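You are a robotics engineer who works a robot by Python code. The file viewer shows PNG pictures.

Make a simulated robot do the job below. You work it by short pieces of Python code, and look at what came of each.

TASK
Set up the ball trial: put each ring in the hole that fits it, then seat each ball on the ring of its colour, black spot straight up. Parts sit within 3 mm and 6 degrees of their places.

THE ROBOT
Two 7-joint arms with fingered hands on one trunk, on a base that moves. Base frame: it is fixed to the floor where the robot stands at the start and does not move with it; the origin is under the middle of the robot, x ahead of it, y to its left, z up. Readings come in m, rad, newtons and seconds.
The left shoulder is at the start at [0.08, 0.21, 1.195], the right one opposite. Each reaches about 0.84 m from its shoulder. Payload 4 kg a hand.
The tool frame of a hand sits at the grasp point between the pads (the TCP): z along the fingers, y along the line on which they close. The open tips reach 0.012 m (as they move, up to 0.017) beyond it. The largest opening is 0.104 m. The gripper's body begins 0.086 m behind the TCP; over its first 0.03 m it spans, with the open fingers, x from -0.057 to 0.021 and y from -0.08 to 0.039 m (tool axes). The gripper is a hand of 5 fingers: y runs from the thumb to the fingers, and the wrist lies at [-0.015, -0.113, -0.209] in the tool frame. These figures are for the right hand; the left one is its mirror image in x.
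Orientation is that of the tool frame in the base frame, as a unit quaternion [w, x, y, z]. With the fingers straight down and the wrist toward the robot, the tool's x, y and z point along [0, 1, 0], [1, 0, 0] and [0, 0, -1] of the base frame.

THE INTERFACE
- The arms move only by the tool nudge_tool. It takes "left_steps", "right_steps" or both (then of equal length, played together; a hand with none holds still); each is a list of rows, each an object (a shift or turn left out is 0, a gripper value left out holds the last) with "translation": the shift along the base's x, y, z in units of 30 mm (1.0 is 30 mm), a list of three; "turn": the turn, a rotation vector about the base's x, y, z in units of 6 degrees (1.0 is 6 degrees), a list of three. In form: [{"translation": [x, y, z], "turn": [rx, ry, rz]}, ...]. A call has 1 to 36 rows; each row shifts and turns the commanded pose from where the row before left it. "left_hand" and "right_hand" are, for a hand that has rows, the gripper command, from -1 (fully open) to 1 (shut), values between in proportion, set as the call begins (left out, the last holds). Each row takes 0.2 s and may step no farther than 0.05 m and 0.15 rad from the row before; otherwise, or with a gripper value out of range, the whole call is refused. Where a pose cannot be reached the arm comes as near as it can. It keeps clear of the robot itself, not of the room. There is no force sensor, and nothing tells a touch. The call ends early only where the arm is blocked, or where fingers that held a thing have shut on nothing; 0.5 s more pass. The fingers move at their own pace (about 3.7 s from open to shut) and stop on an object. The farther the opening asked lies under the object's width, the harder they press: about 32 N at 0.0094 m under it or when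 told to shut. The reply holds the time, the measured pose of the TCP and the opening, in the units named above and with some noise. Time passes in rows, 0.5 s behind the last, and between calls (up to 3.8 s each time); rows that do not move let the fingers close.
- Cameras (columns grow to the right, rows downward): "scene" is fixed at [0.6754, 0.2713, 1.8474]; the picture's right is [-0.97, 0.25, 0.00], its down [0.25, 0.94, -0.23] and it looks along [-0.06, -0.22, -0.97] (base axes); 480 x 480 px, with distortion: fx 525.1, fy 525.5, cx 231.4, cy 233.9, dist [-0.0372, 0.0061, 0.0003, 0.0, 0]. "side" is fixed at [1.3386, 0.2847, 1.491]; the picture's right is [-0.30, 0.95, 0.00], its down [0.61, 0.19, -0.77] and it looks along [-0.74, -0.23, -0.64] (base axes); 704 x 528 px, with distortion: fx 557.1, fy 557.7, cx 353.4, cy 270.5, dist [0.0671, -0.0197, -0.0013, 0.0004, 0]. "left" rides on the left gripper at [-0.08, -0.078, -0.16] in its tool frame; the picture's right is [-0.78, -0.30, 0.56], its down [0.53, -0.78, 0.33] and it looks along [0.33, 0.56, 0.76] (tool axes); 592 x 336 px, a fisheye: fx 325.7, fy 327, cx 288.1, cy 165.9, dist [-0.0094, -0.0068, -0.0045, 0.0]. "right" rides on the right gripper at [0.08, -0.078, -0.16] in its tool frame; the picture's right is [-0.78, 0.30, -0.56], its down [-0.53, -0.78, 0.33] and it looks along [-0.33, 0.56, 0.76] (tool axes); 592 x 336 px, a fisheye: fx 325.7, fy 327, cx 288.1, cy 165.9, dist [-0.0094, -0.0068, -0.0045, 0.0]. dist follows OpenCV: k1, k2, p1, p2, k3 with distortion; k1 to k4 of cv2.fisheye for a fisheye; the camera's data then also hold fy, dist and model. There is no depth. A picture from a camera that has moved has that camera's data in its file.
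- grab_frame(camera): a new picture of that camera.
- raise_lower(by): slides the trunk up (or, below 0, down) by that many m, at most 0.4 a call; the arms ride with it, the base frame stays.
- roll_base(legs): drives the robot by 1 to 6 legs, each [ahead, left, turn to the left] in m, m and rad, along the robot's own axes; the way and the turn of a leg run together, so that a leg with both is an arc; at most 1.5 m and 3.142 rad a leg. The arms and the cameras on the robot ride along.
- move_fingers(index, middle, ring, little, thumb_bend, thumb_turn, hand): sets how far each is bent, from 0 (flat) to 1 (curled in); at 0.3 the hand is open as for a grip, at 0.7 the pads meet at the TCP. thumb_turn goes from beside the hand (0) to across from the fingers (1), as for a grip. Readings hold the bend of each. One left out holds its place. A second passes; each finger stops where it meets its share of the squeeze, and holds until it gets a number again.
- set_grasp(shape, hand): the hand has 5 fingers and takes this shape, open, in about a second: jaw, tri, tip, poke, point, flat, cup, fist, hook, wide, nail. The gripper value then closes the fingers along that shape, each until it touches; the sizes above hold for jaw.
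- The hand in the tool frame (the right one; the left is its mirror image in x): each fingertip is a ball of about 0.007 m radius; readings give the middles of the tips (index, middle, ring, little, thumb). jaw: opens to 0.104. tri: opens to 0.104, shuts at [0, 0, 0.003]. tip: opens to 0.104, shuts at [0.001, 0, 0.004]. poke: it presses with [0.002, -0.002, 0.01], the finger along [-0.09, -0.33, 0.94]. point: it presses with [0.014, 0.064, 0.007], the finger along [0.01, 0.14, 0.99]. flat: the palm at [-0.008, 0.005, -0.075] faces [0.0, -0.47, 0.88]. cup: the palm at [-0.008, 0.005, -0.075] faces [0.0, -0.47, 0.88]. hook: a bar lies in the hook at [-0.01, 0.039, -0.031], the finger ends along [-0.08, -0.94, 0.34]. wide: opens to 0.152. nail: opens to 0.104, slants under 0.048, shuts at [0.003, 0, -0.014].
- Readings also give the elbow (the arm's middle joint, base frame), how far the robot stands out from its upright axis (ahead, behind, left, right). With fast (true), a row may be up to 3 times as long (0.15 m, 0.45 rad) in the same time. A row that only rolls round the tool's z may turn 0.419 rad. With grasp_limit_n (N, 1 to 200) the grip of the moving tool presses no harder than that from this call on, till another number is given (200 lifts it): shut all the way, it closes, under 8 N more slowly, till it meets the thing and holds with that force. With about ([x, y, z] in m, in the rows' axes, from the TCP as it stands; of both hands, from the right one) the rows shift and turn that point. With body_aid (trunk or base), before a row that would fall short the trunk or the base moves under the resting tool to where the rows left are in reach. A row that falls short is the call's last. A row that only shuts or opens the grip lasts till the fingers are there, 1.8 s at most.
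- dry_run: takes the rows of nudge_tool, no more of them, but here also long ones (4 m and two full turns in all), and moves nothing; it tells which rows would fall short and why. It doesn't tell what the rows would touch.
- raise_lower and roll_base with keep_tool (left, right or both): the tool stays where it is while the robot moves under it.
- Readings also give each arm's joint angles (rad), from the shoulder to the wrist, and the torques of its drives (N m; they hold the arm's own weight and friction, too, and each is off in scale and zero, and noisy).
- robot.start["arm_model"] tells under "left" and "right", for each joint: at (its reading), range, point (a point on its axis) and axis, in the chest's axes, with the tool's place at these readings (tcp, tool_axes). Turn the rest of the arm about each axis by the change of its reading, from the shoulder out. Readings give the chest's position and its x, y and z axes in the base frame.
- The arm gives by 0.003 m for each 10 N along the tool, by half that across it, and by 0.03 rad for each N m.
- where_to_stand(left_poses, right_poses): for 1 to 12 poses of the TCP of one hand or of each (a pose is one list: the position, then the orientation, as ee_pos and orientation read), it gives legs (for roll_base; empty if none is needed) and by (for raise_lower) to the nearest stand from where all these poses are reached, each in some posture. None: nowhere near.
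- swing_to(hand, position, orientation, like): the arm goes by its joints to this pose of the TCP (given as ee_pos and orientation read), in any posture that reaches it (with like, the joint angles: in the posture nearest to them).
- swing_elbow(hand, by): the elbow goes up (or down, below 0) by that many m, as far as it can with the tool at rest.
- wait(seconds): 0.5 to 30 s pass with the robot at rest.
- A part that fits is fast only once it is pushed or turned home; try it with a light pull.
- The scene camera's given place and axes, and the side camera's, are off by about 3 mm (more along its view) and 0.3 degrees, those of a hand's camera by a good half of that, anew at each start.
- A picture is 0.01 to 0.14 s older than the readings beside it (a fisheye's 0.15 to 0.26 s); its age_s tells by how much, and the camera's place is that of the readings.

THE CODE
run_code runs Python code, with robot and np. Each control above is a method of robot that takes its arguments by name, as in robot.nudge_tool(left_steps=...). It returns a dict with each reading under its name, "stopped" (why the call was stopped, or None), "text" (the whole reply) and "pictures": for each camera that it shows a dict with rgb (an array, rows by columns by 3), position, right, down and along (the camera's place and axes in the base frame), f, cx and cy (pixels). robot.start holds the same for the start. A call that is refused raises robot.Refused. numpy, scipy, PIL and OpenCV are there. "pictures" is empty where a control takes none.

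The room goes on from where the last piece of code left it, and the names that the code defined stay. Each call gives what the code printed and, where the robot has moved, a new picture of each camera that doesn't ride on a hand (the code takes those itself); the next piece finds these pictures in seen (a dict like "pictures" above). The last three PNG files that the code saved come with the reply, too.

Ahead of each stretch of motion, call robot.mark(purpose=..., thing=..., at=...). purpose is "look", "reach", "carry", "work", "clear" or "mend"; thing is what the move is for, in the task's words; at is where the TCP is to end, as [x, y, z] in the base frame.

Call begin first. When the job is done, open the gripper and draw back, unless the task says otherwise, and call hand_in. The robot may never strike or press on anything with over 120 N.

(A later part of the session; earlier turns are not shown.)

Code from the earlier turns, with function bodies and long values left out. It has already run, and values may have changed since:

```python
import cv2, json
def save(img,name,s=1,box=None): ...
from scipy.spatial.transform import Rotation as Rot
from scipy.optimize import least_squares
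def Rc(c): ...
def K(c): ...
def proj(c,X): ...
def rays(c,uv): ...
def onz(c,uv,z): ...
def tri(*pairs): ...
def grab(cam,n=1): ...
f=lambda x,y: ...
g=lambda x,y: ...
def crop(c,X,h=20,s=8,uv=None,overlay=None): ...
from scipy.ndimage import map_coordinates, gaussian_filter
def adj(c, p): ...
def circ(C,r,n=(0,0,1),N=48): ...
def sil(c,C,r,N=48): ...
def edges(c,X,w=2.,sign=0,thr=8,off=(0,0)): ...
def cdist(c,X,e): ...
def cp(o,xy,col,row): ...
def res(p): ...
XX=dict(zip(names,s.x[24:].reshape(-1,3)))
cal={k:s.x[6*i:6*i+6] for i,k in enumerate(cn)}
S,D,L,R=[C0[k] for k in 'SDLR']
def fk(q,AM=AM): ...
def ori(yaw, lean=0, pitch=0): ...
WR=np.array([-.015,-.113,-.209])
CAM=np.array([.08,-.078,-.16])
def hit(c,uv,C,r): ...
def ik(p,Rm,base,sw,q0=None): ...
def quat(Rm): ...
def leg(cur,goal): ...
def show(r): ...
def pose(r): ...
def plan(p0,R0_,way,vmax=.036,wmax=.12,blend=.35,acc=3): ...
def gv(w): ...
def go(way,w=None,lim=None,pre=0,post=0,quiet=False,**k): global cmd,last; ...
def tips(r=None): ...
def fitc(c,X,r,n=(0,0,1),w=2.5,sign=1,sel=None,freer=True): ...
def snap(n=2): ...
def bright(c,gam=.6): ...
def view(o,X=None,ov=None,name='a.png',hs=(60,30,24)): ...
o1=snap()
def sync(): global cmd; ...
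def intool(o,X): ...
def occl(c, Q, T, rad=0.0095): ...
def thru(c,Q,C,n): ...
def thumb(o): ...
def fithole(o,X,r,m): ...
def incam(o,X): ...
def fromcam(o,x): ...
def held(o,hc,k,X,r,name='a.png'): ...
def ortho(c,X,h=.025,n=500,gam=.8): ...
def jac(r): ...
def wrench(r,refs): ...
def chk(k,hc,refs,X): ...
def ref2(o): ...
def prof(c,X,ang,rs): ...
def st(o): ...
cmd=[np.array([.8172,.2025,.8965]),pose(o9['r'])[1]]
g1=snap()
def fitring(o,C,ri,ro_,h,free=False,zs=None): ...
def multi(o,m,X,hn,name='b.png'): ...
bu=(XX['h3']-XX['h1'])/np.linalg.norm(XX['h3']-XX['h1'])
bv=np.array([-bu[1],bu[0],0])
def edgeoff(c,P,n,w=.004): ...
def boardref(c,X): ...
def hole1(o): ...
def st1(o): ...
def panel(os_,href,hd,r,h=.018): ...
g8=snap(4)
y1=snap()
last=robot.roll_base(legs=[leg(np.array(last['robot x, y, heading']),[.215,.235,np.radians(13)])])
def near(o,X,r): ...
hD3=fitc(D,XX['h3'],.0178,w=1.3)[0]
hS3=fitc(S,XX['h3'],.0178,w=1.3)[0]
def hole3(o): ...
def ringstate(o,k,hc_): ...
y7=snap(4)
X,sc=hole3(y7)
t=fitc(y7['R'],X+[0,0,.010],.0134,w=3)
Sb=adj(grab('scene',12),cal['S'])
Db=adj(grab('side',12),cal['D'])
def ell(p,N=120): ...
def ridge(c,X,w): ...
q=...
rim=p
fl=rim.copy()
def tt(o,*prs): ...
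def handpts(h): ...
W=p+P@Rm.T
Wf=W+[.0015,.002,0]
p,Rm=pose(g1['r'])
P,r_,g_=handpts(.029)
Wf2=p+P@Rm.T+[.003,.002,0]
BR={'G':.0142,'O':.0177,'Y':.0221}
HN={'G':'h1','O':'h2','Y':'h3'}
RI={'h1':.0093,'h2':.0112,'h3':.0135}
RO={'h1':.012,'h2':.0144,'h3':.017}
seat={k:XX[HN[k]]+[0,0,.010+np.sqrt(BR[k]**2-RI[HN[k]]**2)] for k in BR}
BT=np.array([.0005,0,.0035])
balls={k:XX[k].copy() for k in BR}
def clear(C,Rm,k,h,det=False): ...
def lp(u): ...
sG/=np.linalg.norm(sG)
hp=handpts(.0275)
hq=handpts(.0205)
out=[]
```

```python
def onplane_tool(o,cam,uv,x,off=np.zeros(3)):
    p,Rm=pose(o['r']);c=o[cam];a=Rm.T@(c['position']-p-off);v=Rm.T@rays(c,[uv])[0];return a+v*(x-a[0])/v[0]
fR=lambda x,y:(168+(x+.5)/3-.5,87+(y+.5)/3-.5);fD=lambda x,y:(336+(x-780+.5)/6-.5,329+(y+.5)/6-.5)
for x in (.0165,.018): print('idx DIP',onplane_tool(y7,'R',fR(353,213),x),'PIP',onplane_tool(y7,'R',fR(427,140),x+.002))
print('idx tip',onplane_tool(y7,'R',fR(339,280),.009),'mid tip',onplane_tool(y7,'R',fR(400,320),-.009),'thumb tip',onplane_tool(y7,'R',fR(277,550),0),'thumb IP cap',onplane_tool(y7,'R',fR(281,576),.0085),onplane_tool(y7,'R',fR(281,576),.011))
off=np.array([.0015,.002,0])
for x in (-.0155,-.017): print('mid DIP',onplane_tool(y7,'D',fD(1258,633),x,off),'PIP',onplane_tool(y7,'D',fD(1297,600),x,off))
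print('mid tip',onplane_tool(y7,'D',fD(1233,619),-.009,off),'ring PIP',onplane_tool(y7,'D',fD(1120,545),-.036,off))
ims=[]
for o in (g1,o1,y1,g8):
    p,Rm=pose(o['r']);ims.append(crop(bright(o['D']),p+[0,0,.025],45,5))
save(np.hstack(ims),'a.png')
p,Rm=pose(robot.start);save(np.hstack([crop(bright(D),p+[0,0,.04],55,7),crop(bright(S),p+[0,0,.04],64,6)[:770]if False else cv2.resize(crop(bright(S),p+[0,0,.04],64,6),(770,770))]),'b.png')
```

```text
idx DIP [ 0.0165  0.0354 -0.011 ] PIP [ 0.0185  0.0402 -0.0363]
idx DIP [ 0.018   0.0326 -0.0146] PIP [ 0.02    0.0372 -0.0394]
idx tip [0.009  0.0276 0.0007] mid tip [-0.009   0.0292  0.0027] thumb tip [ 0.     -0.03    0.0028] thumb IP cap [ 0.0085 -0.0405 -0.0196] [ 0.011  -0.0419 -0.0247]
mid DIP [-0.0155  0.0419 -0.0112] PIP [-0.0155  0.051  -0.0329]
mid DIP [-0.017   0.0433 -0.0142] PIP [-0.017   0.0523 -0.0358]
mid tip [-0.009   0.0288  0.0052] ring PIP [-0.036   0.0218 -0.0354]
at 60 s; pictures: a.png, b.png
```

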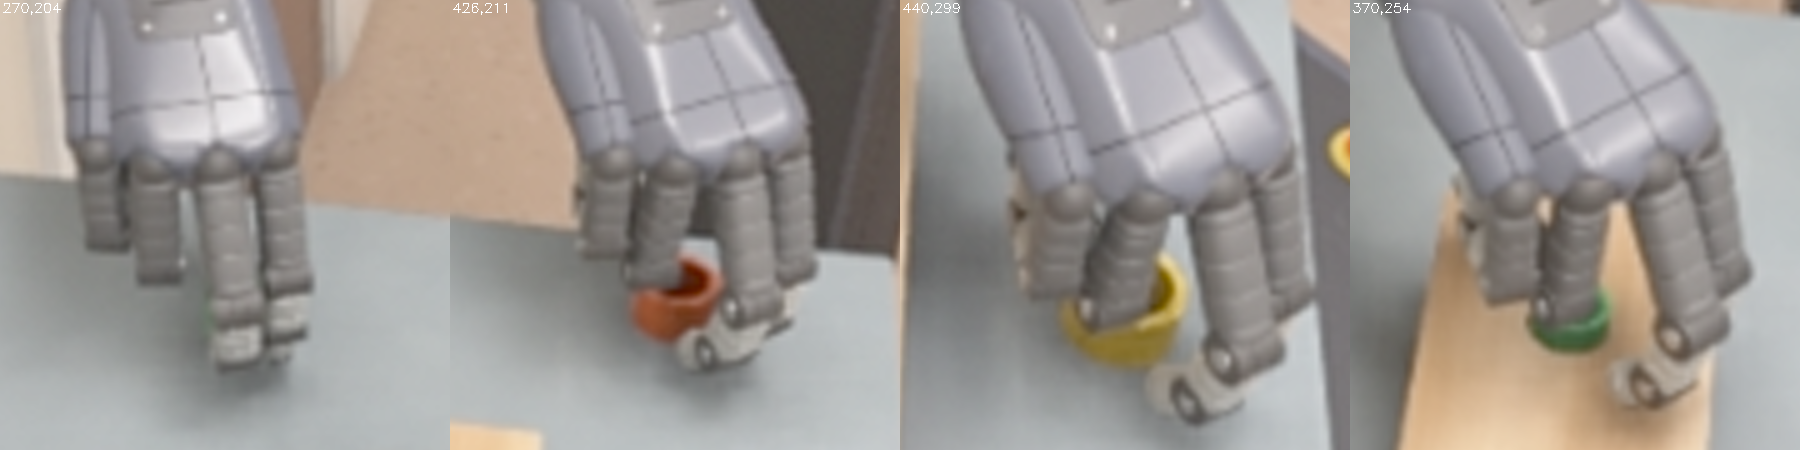

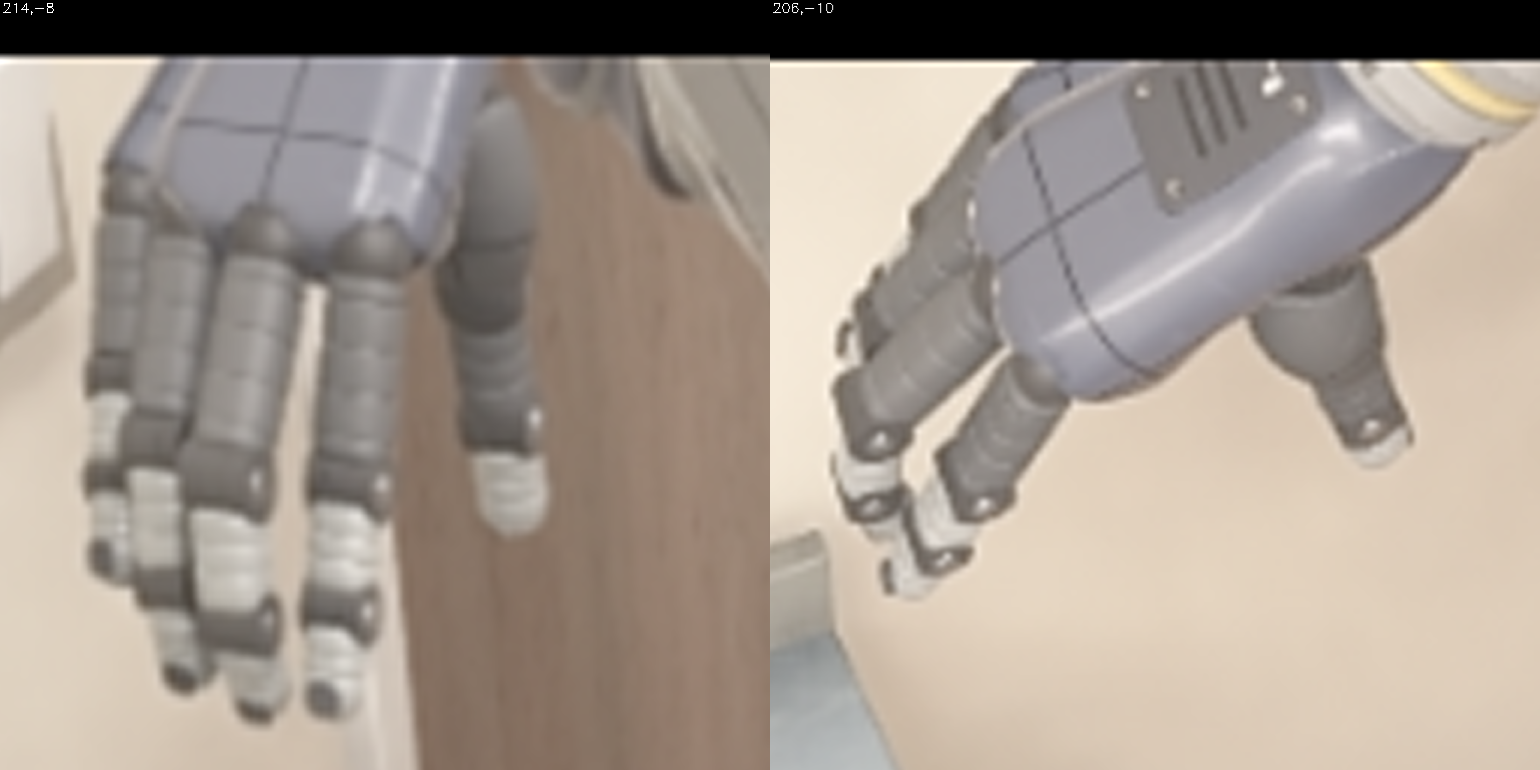

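```python
def handpts(h):
    caps=[];d=h-.0295
    for ch in ([(.009,h,.004),(.009,.037+d*.8,-.009+d*-.1),(.010,.042+d*.45,-.033),(.011,.028,-.07)],[(-.009,h,.004),(-.009,.042+d*.8,-.010+d*-.1),(-.009,.050+d*.45,-.033),(-.01,.032,-.07)]):
        caps+=[(ch[0],ch[1],.0068,.0078),(ch[1],ch[2],.008,.009),(ch[2],ch[3],.009,.01)]
    ch=[(0,-h,.003),(0,-.041-d*.75,-.021),(.002,-.046-d*.45,-.048),(.003,-.035,-.095)];caps+=[(ch[0],ch[1],.008,.0095),(ch[1],ch[2],.01,.011),(ch[2],ch[3],.015,.02)]
    caps+=[((-.029,.03,-.065),(-.029,.018,-.028),.009,.009),((-.029,.018,-.028),(-.026,-.008,-.038),.008,.008),((-.026,-.008,-.038),(-.025,-.007,-.06),.008,.007)]
    caps+=[((-.046,.025,-.07),(-.046,.014,-.038),.009,.009),((-.046,.014,-.038),(-.040,-.008,-.046),.008,.008),((-.04,-.008,-.046),(-.037,-.007,-.066),.008,.007)]
    for x in (-.04,-.018,.004): caps.append(((x,.02,-.076),(x*.6-.006,-.04,-.112),.019,.019))
    caps+=[((-.015,-.055,-.133),tuple(WR),.036,.04),(tuple(WR),tuple(WR),.052,.052),((.086,-.087,-.172),(.086,-.087,-.172),.026,.026),((.02,-.07,-.15),(.08,-.082,-.165),.008,.008)]
    P=[];r=[];g=[]
    for i,(a,b,r0,r1) in enumerate(caps):
        n=max(2,int(np.linalg.norm(np.subtract(a,b))/.003));P+=list(np.linspace(a,b,n));r+=list(np.linspace(r0,r1,n));g+=[i]*n
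    return np.array(P),np.array(r),np.array(g)
hp=handpts(.026);hq=handpts(.020);out=[]
for yaw in range(-15,26,3):
  for lean in range(24,52,3):
    for pit in range(-12,13,3):
        R1_=ori(yaw,lean,pit);l2,p2=lp(R1_.T@sG);a=min(clear(balls['G'],R1_,'G',h) for h in (hp,hq));b=min(clear(seat['G'],ori(10,l2,p2),'G',h) for h in (hp,hq))
        out.append((min(a,b+1.5),a,b,yaw,lean,pit,round(l2),round(p2)))
for x in sorted(out)[::-1][:14]: print(x,clear(balls['G'],ori(*x[3:6]),'G',hp,True)[:3],clear(seat['G'],ori(10,*x[6:]),'G',hq,True)[:2])
```

```text
(2.9, 2.9, 1.9, 0, 24, -9, -48, 4) [(2.9, 'floor', 6), (2.9, 'rim', 1), (7.5, 'table', 6)] [(1.8, 'h1', 3), (5.2, 'board', 3)]
(2.9, 2.9, 1.5, -3, 27, -9, -44, 6) [(2.9, 'floor', 6), (2.9, 'rim', 1), (7.5, 'table', 6)] [(1.6, 'h1', 3), (4.9, 'board', 3)]
(2.8, 2.9, 1.3, -3, 24, -9, -47, 6) [(2.9, 'floor', 6), (3.6, 'rim', 1), (7.5, 'table', 6)] [(1.4, 'h1', 3), (4.6, 'board', 3)]
(2.7, 2.9, 1.2, -6, 30, -9, -40, 9) [(2.9, 'floor', 6), (3.0, 'rim', 1), (7.5, 'table', 6)] [(1.3, 'h1', 3), (4.4, 'board', 3)]
(2.5, 2.9, 1.0, -6, 27, -9, -43, 9) [(2.9, 'floor', 6), (3.7, 'rim', 1), (7.5, 'table', 6)] [(1.1, 'h1', 3), (4.1, 'board', 3)]
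(2.4, 2.9, 0.9, -9, 33, -9, -37, 12) [(2.9, 'floor', 6), (3.1, 'rim', 7), (7.5, 'table', 6)] [(0.9, 'h1', 3), (3.8, 'board', 3)]
(2.4, 2.4, 1.4, -6, 33, -9, -37, 9) [(2.4, 'rim', 1), (2.9, 'floor', 6), (7.5, 'table', 6)] [(1.5, 'h1', 3), (4.8, 'board', 3)]
(2.3, 2.9, 0.8, -6, 24, -9, -46, 9) [(2.9, 'floor', 6), (4.4, 'rim', 1), (7.5, 'table', 6)] [(0.9, 'h1', 3), (3.7, 'board', 3)]
(2.3, 2.5, 0.8, -6, 27, -6, -44, 10) [(2.5, 'rim', 1), (4.2, 'floor', 6), (8.8, 'table', 6)] [(0.8, 'h1', 3), (3.6, 'board', 3)]
(2.3, 2.3, 2.5, 3, 24, -9, -48, 1) [(2.3, 'rim', 1), (2.9, 'floor', 6), (7.5, 'table', 6)] [(2.4, 'h1', 3), (6.2, 'board', 3)]
(2.3, 2.3, 1.7, -3, 30, -9, -41, 6) [(2.3, 'rim', 1), (2.9, 'floor', 6), (7.5, 'table', 6)] [(1.8, 'h1', 3), (5.3, 'board', 3)]
(2.3, 2.3, 1.1, -3, 24, -6, -47, 7) [(2.3, 'rim', 1), (4.2, 'floor', 6), (8.8, 'table', 6)] [(1.2, 'h1', 3), (4.3, 'board', 3)]
(2.2, 2.9, 0.7, -9, 30, -9, -40, 12) [(2.9, 'floor', 6), (3.9, 'rim', 1), (7.5, 'table', 6)] [(0.7, 'h1', 3), (3.4, 'board', 3)]
(2.2, 2.2, 2.1, 0, 27, -9, -45, 4) [(2.2, 'rim', 1), (2.9, 'floor', 6), (7.5, 'table', 6)] [(2.0, 'h1', 3), (5.5, 'board', 3)]
at 60 s; pictures: none, as the robot has not moved
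```

```python
OFF=np.array([-.0028,-.002,0])
def est(o):
    # TCP from three readings
    r=o['r'];p,Rm=pose(r);A=np.array(r['chest axes']).T;pf,_,_=fk(np.array(r['right_joint angles']))
    return .35*p+.65*(o['Rraw']['position']-Rm@(CAM+[.0004,-.0002,-.0003])),Rm
def sync2(o):
    global cmd
    cmd=list(est(o))
RG=ori(0,28,-8);TG=balls['G']+OFF-RG@BT
robot.mark(purpose='reach',thing='green ball',at=TG.tolist())
sync2(y7)
way=[(cmd[0]+[0,0,.045],cmd[1]),(TG+[-.002,.02,.075],RG),(TG+[-.002,.006,.036],RG)]
rows,path=plan(*cmd,way,vmax=.03,blend=.5);print([clear(p+Rm@BT-OFF,Rm,'',hp) for p,Rm in path])
print(robot.dry_run(right_steps=rows)['text'])
go(way,vmax=.03,blend=.5,post=1)
o=snap(4);save(o['R']['rgb'],'a.png',2)
```

```text
[2.3, 12.7, 30.3, 36.7, 36.7, 43.8, 50.2, 62.2, 79.2, 70.2, 62.2, 58.3, 54.0, 36.8, 25.0, 21.4]
every row is in reach
right fingertips at the last pose, as now bent (base frame): [[0.93, -0.003, 0.906], [0.929, -0.019, 0.915], [0.884, -0.005, 0.97], [0.882, -0.013, 0.981], [0.871, -0.011, 0.903]]
rows 17 err mm [-0.3 -0.3  2.2] deg [-0.15 -0.04  0.24]
stopped None t 63.4
  right_ee_pos [0.8997, -0.0102, 0.9101]
  right_orientation [0.22, 0.695, 0.674, -0.123]
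  right_gripper_width 0.0441
  right_bend [0.53, 0.53, 0.95, 0.96, 0.52, 1.0]
  right_fingertips [[0.0088, 0.0295, 0.0043], [-0.0088, 0.0289, 0.0039], [-0.025, -0.0069, -0.0563], [-0.0372, -0.0082, -0.0615], [0.0, -0.03, 0.003]]
  right_joint angles [-0.438, 0.754, 1.047, 1.321, -0.794, -0.82, -0.44]
  right_joint torques [-1.44, 10.07, -3.08, 5.39, -0.01, 1.01, 0.0]
  right_elbow [0.4852, 0.1873, 1.0263]
  robot x, y, heading [0.2126, 0.2395, 0.226]
  chest position [0.2189, 0.2398, 1.2502]
at 63 s; pictures: scene, side, a.png
```

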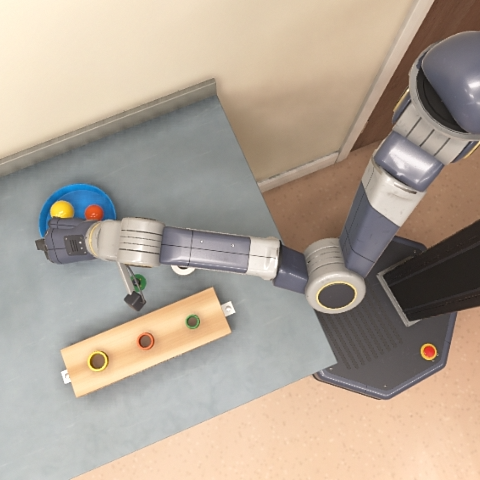

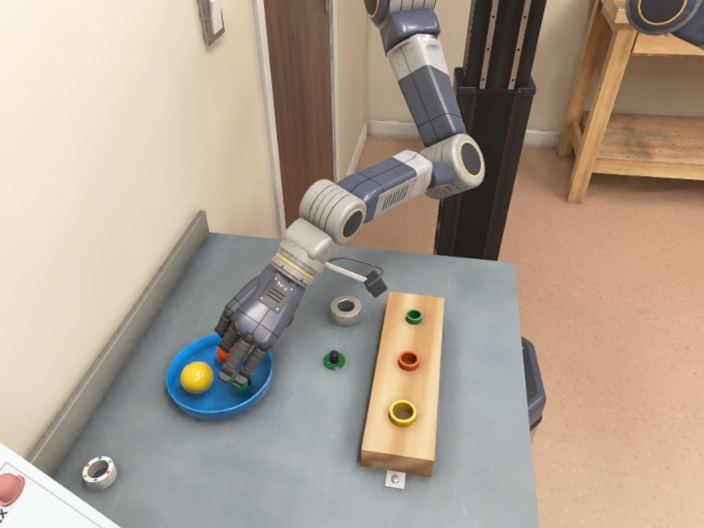

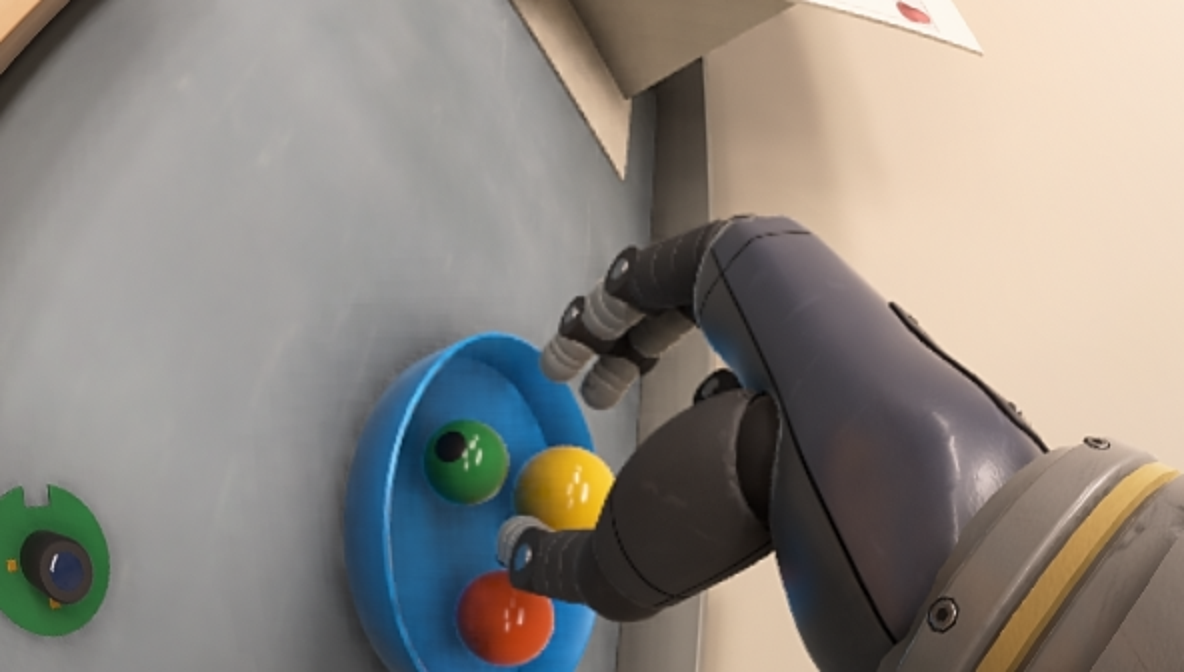

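```python
def handmask(o,c,Q,off=np.zeros(3),grow=.0012):
    p,Rm=est(o);ft=np.array(o['r']['right_fingertips']);h=((ft[0,1]+ft[1,1])/2-ft[4,1])/2;P,r_,g_=handpts(h);W=p+off+P@Rm.T-c['position']
    v=Q-c['position'];L_=np.linalg.norm(v,axis=1);v=v/L_[:,None];t=v@W.T;d=np.sqrt(np.maximum((W**2).sum(1)[None]-t**2,0))
    return ((d<r_[None]+grow)&(t<L_[:,None]+.002)&(g_[None]<20)).any(1) if c['model']=='fisheye' else ((d<r_[None]+grow)&(t<L_[:,None]+.002)).any(1)
def fitball(o,cam,C,r,w=4,freer=True,mask=True):
    c=o[cam];C=np.array(C,float);v=C-c['position'];v/=np.linalg.norm(v);a=np.cross(v,[0,0,1.]);a/=np.linalg.norm(a);b=np.cross(v,a);p=np.array([0,0,r])
    for ww in (w,min(w,2.5),1.5,1.2):
        Q=sil(c,C+p[0]*a+p[1]*b,p[2],72);e,ok=edges(c,Q,ww)
        if mask: ok&=~handmask(o,c,Q,np.zeros(3) if cam=='R' else -OFF)
        if ok.sum()<6: return C,r,0,9
        q=least_squares(lambda p:np.r_[cdist(c,sil(c,C+p[0]*a+p[1]*b,p[2] if freer else r,144),e[ok]),(p[2]-r)*(200 if freer else 1e4)],p,x_scale=.001,loss='cauchy' if ww<2 else 'soft_l1',f_scale=.3);p=q.x
    return C+p[0]*a+p[1]*b,p[2],int(ok.sum()),round(float(np.median(np.abs(q.fun))),2)
def fitspot(o,cam,C,r,s0=None,beta=None,ch=None):
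    c=o[cam];im=c['rgbf'].max(2)
    if s0 is None:
        u=proj(c,C)[0];k=int(r/np.linalg.norm(C-c['position'])*c['f']*1.3)+1;gx,gy=np.meshgrid(np.arange(-k,k+1)+int(u[0]),np.arange(-k,k+1)+int(u[1]));uv=np.c_[gx.ravel(),gy.ravel()]
        uv=uv[(uv[:,1]<im.shape[0])&(uv[:,0]<im.shape[1])]
        n,ok=hit(c,uv,C,r*.98);ok&=~handmask(o,c,C+n*r,np.zeros(3) if cam=='R' else -OFF);val=gaussian_filter(im,k/8)[uv[:,1],uv[:,0]];s0=n[ok][val[ok].argmin()]
    s0=np.array(s0,float);s0/=np.linalg.norm(s0);a=np.cross(s0,[.3,.5,.1]);a/=np.linalg.norm(a);b=np.cross(s0,a);p=np.array([0,0,beta or .36])
    cc=dict(c);cc['rgbf']=np.repeat(im[...,None],3,2)
    def cur(p,N):
        s=s0+p[0]*a+p[1]*b;s/=np.linalg.norm(s);be=beta or p[2];return circ(C+s*r*np.cos(be),r*np.sin(be),s,N),s
    for ww in ((3.5,2.5,1.5,1.2) if cam=='R' else (2,1.5,1.2,1.)):
        Q,s=cur(p,48);e,ok=edges(cc,Q,ww,sign=1,thr=5);v=c['position']-Q;v/=np.linalg.norm(v,axis=1,keepdims=True);ok&=(np.sum(v*(Q-C),1)/r>.25)
        if ok.sum()<5: return s0,0,0,9,Q
        q=least_squares(lambda p:cdist(c,cur(p,96)[0],e[ok]),p,x_scale=.05,loss='soft_l1',f_scale=.3);p=q.x
    Q,s=cur(p,36);return s,float(beta or p[2]),int(ok.sum()),round(float(np.median(np.abs(q.fun))),2),Q
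def ang(s): return round(float(np.degrees(np.arccos(np.clip(s[2],-1,1)))),1),round(float(np.degrees(np.arctan2(s[1],s[0]))),1)
gh=o;ov=[]
for k in 'GOY':
    b=fitball(o,'R',balls[k]+OFF,BR[k]);print(k,(b[0]-balls[k])*1e3,b[1:]);ov.append(sil(o['R'],b[0],b[1]))
    if k=='G': bG=b;sp=fitspot(o,'R',b[0],b[1]);print(sp[:4],ang(sp[0]));ov.append(sp[4])
for cam in 'SD':
    t=fitc(o[cam],XX['h3']+[0,0,.01],.0135,w=1.5);print(cam,(t[0]-(hS3 if cam=='S' else hD3))*1e3,t[1:])
p,Rm=est(o);T=p+np.array(last['right_fingertips'])[[0,1,4]]@Rm.T
save(np.hstack([crop(bright(o['R'],.75),bG[0],70,5,overlay=ov+[ell(rim)+OFF]),crop(bright(o['D']),p,35,10,overlay=[sil(D,t-OFF,.007) for t in T])]),'a.png')
```

```text
G [-3.6455 -2.2566 -0.314 ] (np.float64(0.014597354143431681), 71, 0.27)
(array([-0.1396,  0.9696,  0.201 ]), 0.38716356964752324, 45, 0.19) (78.4, 98.2)
O [-3.2159 -1.6994 -0.6159] (np.float64(0.01755001957009698), 50, 0.11)
Y [-3.2332 -1.6744 -0.9258] (np.float64(0.021354243918787406), 36, 0.2)
S [-0.2844  0.2123 10.    ] (np.float64(0.013597402490182042), 48, 0.09)
D [-0.4496  0.2394 10.    ] (np.float64(0.013346835104201309), 48, 0.1)
at 63 s; pictures: a.png
```

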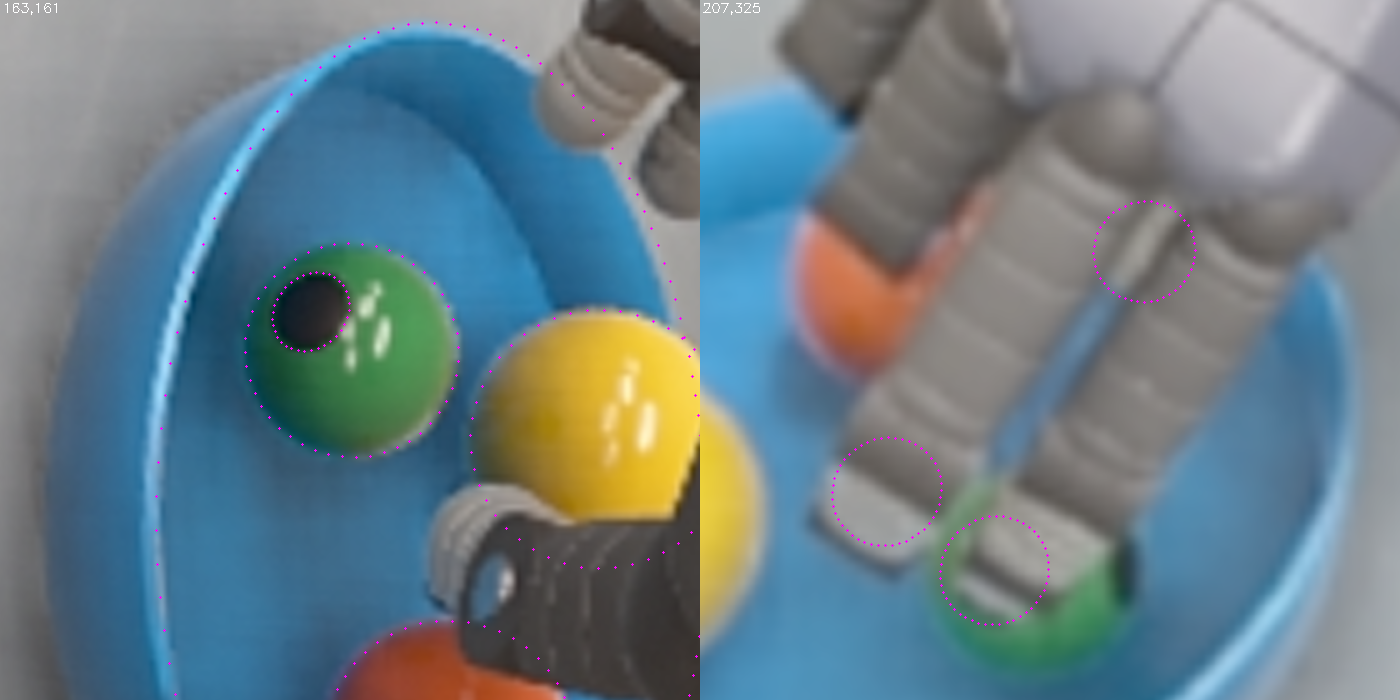

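```python
RG=ori(-1,30,-8);sync2(gh);TG=bG[0]-RG@(BT+[0,.0008,0])
print(clear(bG[0]-OFF,RG,'G',hp,True),lp(RG.T@sp[0]))
go([(TG+[0,0,.014],RG),(TG+[0,0,.0003],RG)],w=.038,vmax=.01,acc=2,post=1,quiet=True)
def ballstate(k,C,s0=None,name='a.png',n=4,spot=True):
    o=snap(n);p,Rm=est(o);b=fitball(o,'R',C if C is not None else p+Rm@BT,BR[k]);ov=[sil(o['R'],b[0],b[1])]
    print('tcp',p,'ball',b,'in tool mm',np.round(Rm.T@(b[0]-p)*1e3,1),'width',last['right_gripper_width'],np.array(last['right_fingertips'])[[0,1,4]].tolist(),'tq',last['right_joint torques']);s=None
    if spot:
        sp=fitspot(o,'R',b[0],b[1],s0);s=sp[0];print('spot',sp[:4],ang(s),'tool',Rm.T@s,'lean,pitch',np.round(lp(Rm.T@s),1));ov.append(sp[4])
    save(np.hstack([crop(bright(o['R'],.75),b[0],60,5,overlay=ov),crop(bright(o['D'],.75),b[0]-OFF,30,10),crop(bright(o['S'],.75),b[0]-OFF,20,15)]),name)
    o['ball']=b[0];o['s']=s;return o
ga=ballstate('G',bG[0],sp[0])
```

```text
[(1.8, 'rim', 1), (3.0, 'floor', 6), (7.6, 'table', 6), (18.6, 'O', 6), (151.2, 'wall', 12)] (np.float64(-47.13548692615812), np.float64(7.2956581192172045))
rows 7 err mm [0.3 2.  0.6] deg [0.32 0.01 0.05]
tcp [ 0.9013 -0.0151  0.872 ] ball (array([ 0.9031, -0.0169,  0.869 ]), np.float64(0.01447667638398722), 66, 0.27) in tool mm [-0.   1.4  3.6] width 0.0374 [[0.009, 0.0264, 0.0038], [-0.0087, 0.0259, 0.0039], [0.0002, -0.0273, 0.0033]] tq [-1.21, 9.92, -2.88, 5.61, -0.14, 1.0, -0.03]
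spot (array([-0.1372,  0.9677,  0.2116]), 0.386187464390054, 46, 0.11) (77.8, 98.1) tool [ 0.7242 -0.123  -0.6785] lean,pitch [-46.9   7.1]
at 65 s; pictures: scene, side, a.png
```

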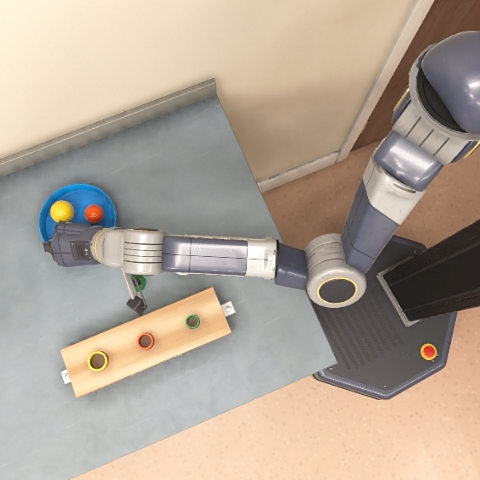

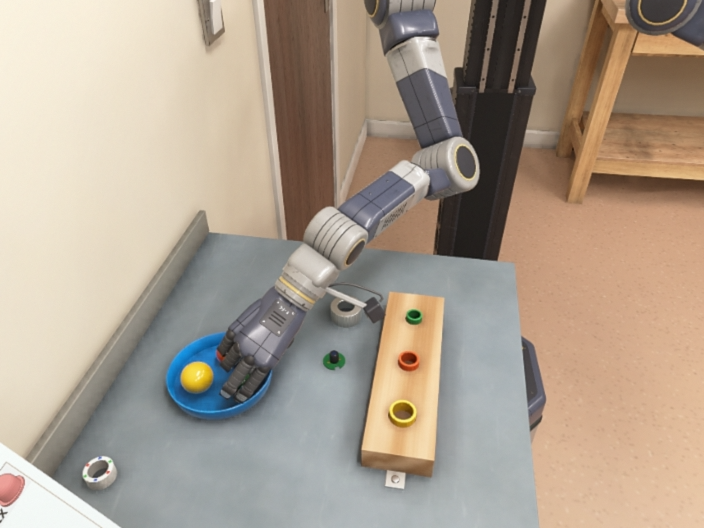

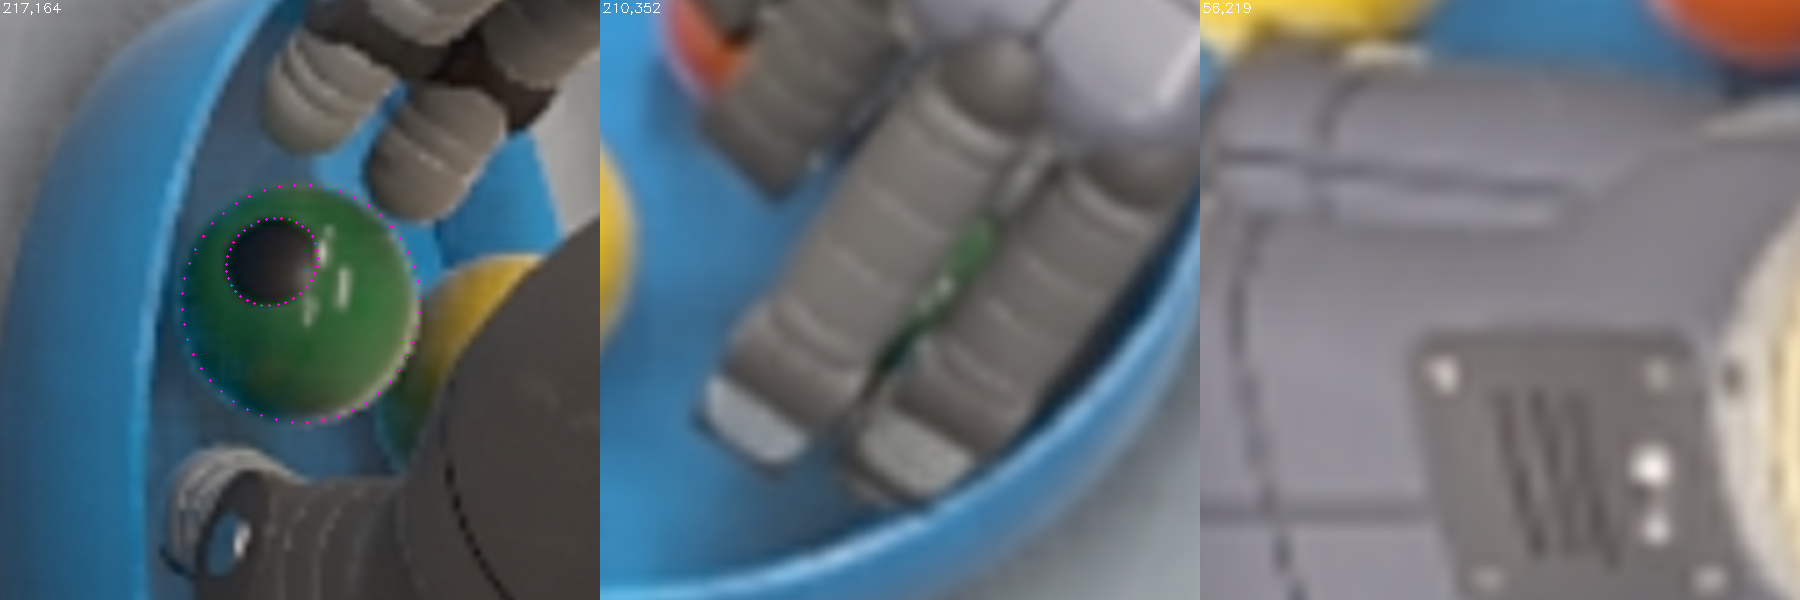

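```python
go([],w=0,lim=7,post=1,quiet=True)
gb=ballstate('G',ga['ball'],ga['s']);print(last['time'])
```

```text
rows 1 err mm [0.3 2.1 1. ] deg [ 0.24 -0.06  0.07]
tcp [ 0.9013 -0.0151  0.8726] ball (array([ 0.9003, -0.0182,  0.8684]), np.float64(0.01538527098442202), 33, 0.3) in tool mm [-0.7 -1.6  5.1] width 0.0241 [[0.0091, 0.0184, 0.0039], [-0.0091, 0.0192, 0.0037], [0.0008, -0.0206, 0.0041]] tq [-1.16, 10.01, -2.81, 5.33, -0.14, 0.93, 0.03]
spot (array([-0.0745,  0.9593,  0.2722]), 0.3642705952607158, 48, 0.2) (74.2, 94.4) tool [ 0.6915 -0.0516 -0.7205] lean,pitch [-43.8   3. ]
66.4
at 66 s; pictures: scene, side, a.png
```

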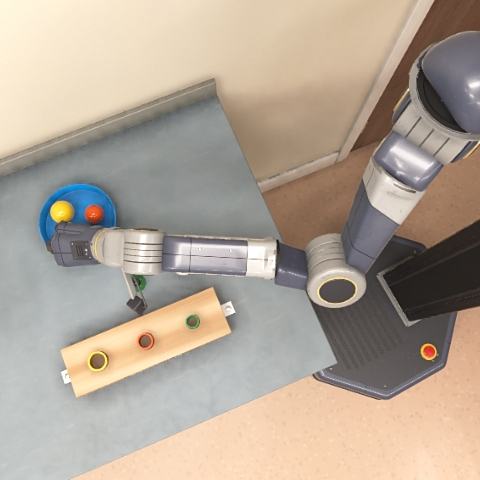

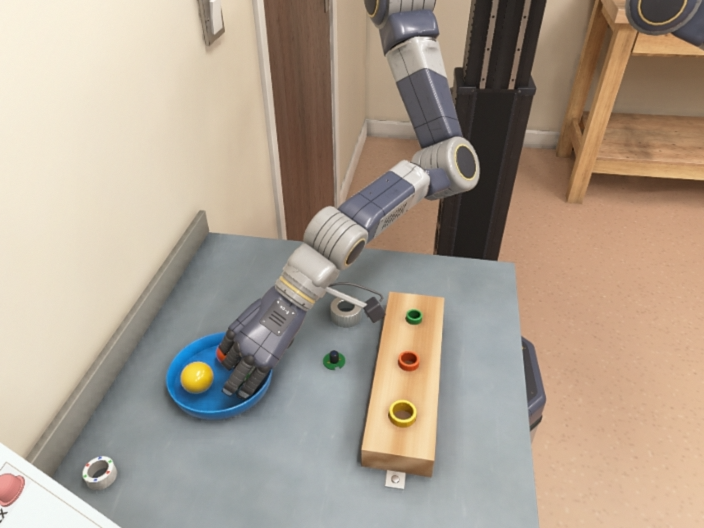

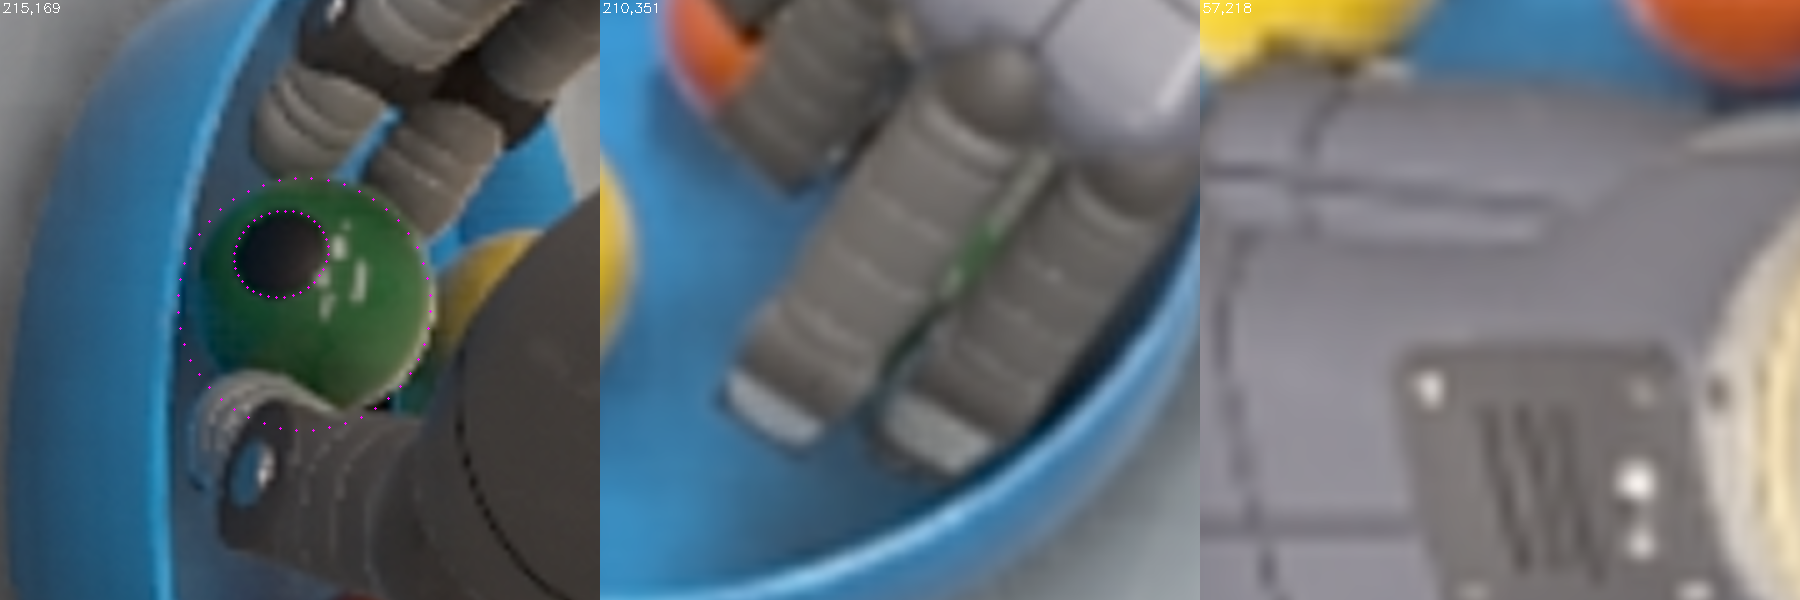

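```python
def simq(path,r=None,q=None):
    r=r or last;q=np.array(r['right_joint angles']) if q is None else q.copy();A=np.array(r['chest axes']).T;o=np.array(r['chest position']);Q=[]
    for p,Rm in path:
        for it in range(5):
            a,b,P=fk(q);e=np.r_[p-(o+A@a),Rot.from_matrix(Rm@(A@b).T).as_rotvec()];Jm=jac({'right_joint angles':q,'chest axes':r['chest axes']});q=q+np.linalg.pinv(Jm)@e*.7
        Q.append(np.r_[q,o+A@P[3]])
    return np.array(Q)
sync2(gb)
for yaw in (-20,0,20):
    Rp=ori(yaw,-47,6);TP=seat['G']+OFF-Rp@BT
    way=[(cmd[0]+[0,0,.055],cmd[1]),(TP+[0,0,.045],Rp),(TP+[0,0,.012],Rp)]
    rows,path=plan(*cmd,way,vmax=.026,wmax=.13,blend=.5);Q=simq(path)
    print(yaw,len(rows),[clear(p+Rm@BT-OFF,Rm,'G',hq) for p,Rm in path],np.round(Q[-1],2),clear(seat['G'],Rp,'G',hq,True))
    print(robot.dry_run(right_steps=rows)['text'][:300])
```

```text
-20 18 [6.0, 14.4, 28.3, 41.1, 42.2, 47.4, 54.5, 54.8, 57.2, 60.5, 54.9, 50.6, 48.2, 46.1, 39.0, 23.9, 12.4, 8.8] [-1.21  0.8   1.98  1.97  0.16 -1.27 -0.17  0.35  0.27  1.05] [(1.4, 'h1', 3), (4.6, 'board', 3), (26.0, 'grey', 12), (41.4, 'table', 3), (273.7, 'wall', 19)]
every row is in reach
right fingertips at the last pose, as now bent (base frame): [[0.742, 0.19, 0.922], [0.738, 0.179, 0.909], [0.697, 0.133, 0.943], [0.692, 0.122, 0.939], [0.703, 0.197, 0.92]]
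0 17 [6.1, 15.0, 29.6, 41.9, 43.0, 50.3, 56.6, 56.8, 59.3, 60.2, 53.7, 48.1, 47.2, 39.7, 24.8, 12.6, 8.8] [-0.83  0.84  1.8   1.81  0.1  -1.64 -0.49  0.44  0.26  1.05] [(1.4, 'h1', 3), (4.6, 'board', 3), (30.0, 'grey', 12), (39.8, 'h2', 4), (223.4, 'wall', 19)]
every row is in reach
right fingertips at the last pose, as now bent (base frame): [[0.741, 0.196, 0.922], [0.741, 0.184, 0.909], [0.718, 0.127, 0.943], [0.717, 0.115, 0.939], [0.702, 0.189, 0.921]]
20 18 [6.0, 14.5, 28.5, 40.8, 43.3, 47.6, 53.5, 57.7, 59.5, 58.5, 56.3, 50.4, 45.9, 47.4, 38.5, 24.1, 12.5, 8.8] [-0.56  0.9   1.63  1.57 -0.04 -1.88 -0.72  0.49  0.23  1.06] [(1.4, 'h1', 3), (4.6, 'board', 3), (27.9, 'h2', 4), (40.1, 'grey', 13), (191.1, 'wall', 19)]
every row is in reach
right fingertips at the last pose, as now bent (base frame): [[0.738, 0.202, 0.922], [0.742, 0.19, 0.909], [0.74, 0.129, 0.943], [0.743, 0.118, 0.939], [0.703, 0.182, 0.92]]
at 66 s; pictures: scene, side
```

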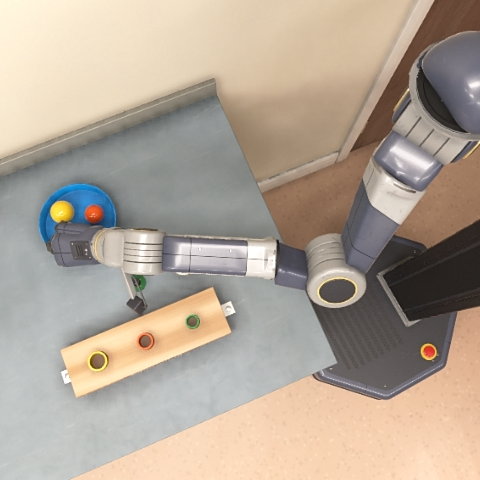

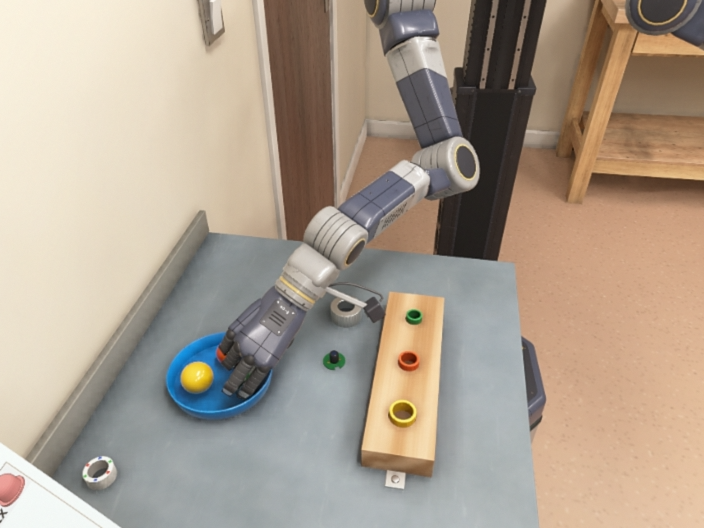

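```python
Rp=ori(0,-47,6);TP=seat['G']+OFF-Rp@BT
robot.mark(purpose='carry',thing='green ball',at=TP.tolist())
way=[(cmd[0]+[0,0,.055],cmd[1]),(TP+[0,0,.045],Rp),(TP+[0,0,.014],Rp)]
go(way,vmax=.026,wmax=.13,blend=.5,post=1)
gc=ballstate('G',None,[0,0,1.]);save(gc['R']['rgb'],'b.png',2)
```

```text
rows 18 err mm [-1.   0.  -1.8] deg [-0.38  0.34 -0.14]
stopped None t 70.2
  right_ee_pos [0.7225, 0.1873, 0.9214]
  right_orientation [-0.315, 0.665, 0.632, 0.244]
  right_gripper_width 0.0231
  right_bend [0.62, 0.61, 1.0, 1.0, 0.61, 1.0]
  right_fingertips [[0.0094, 0.0171, 0.0038], [-0.008, 0.0191, 0.0042], [-0.0254, -0.0037, -0.064], [-0.0355, -0.006, -0.069], [0.0008, -0.0206, 0.0041]]
  right_joint angles [-0.833, 0.857, 1.808, 1.819, 0.086, -1.646, -0.496]
  right_joint torques [-0.93, 7.2, -3.48, 3.89, 1.18, -0.01, -0.07]
  right_elbow [0.4369, 0.2609, 1.0537]
  robot x, y, heading [0.2127, 0.2395, 0.226]
  chest position [0.2186, 0.2404, 1.2496]
tcp [0.7229 0.187  0.921 ] ball (array([0.722 , 0.1888, 0.9183]), np.float64(0.014687970630007607), 53, 0.22) in tool mm [-0.7 -0.6  3.2] width 0.0231 [[0.0094, 0.0171, 0.0038], [-0.008, 0.0191, 0.0042], [0.0008, -0.0206, 0.0041]] tq [-0.93, 7.2, -3.48, 3.89, 1.18, -0.01, -0.07]
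spot (array([-0.0155,  0.0043,  0.9999]), 0.3812474446614722, 48, 0.25) (0.9, 164.5) tool [ 0.724  -0.1259 -0.6783] lean,pitch [-46.9   7.2]
at 70 s; pictures: scene, side, a.png, b.png
```

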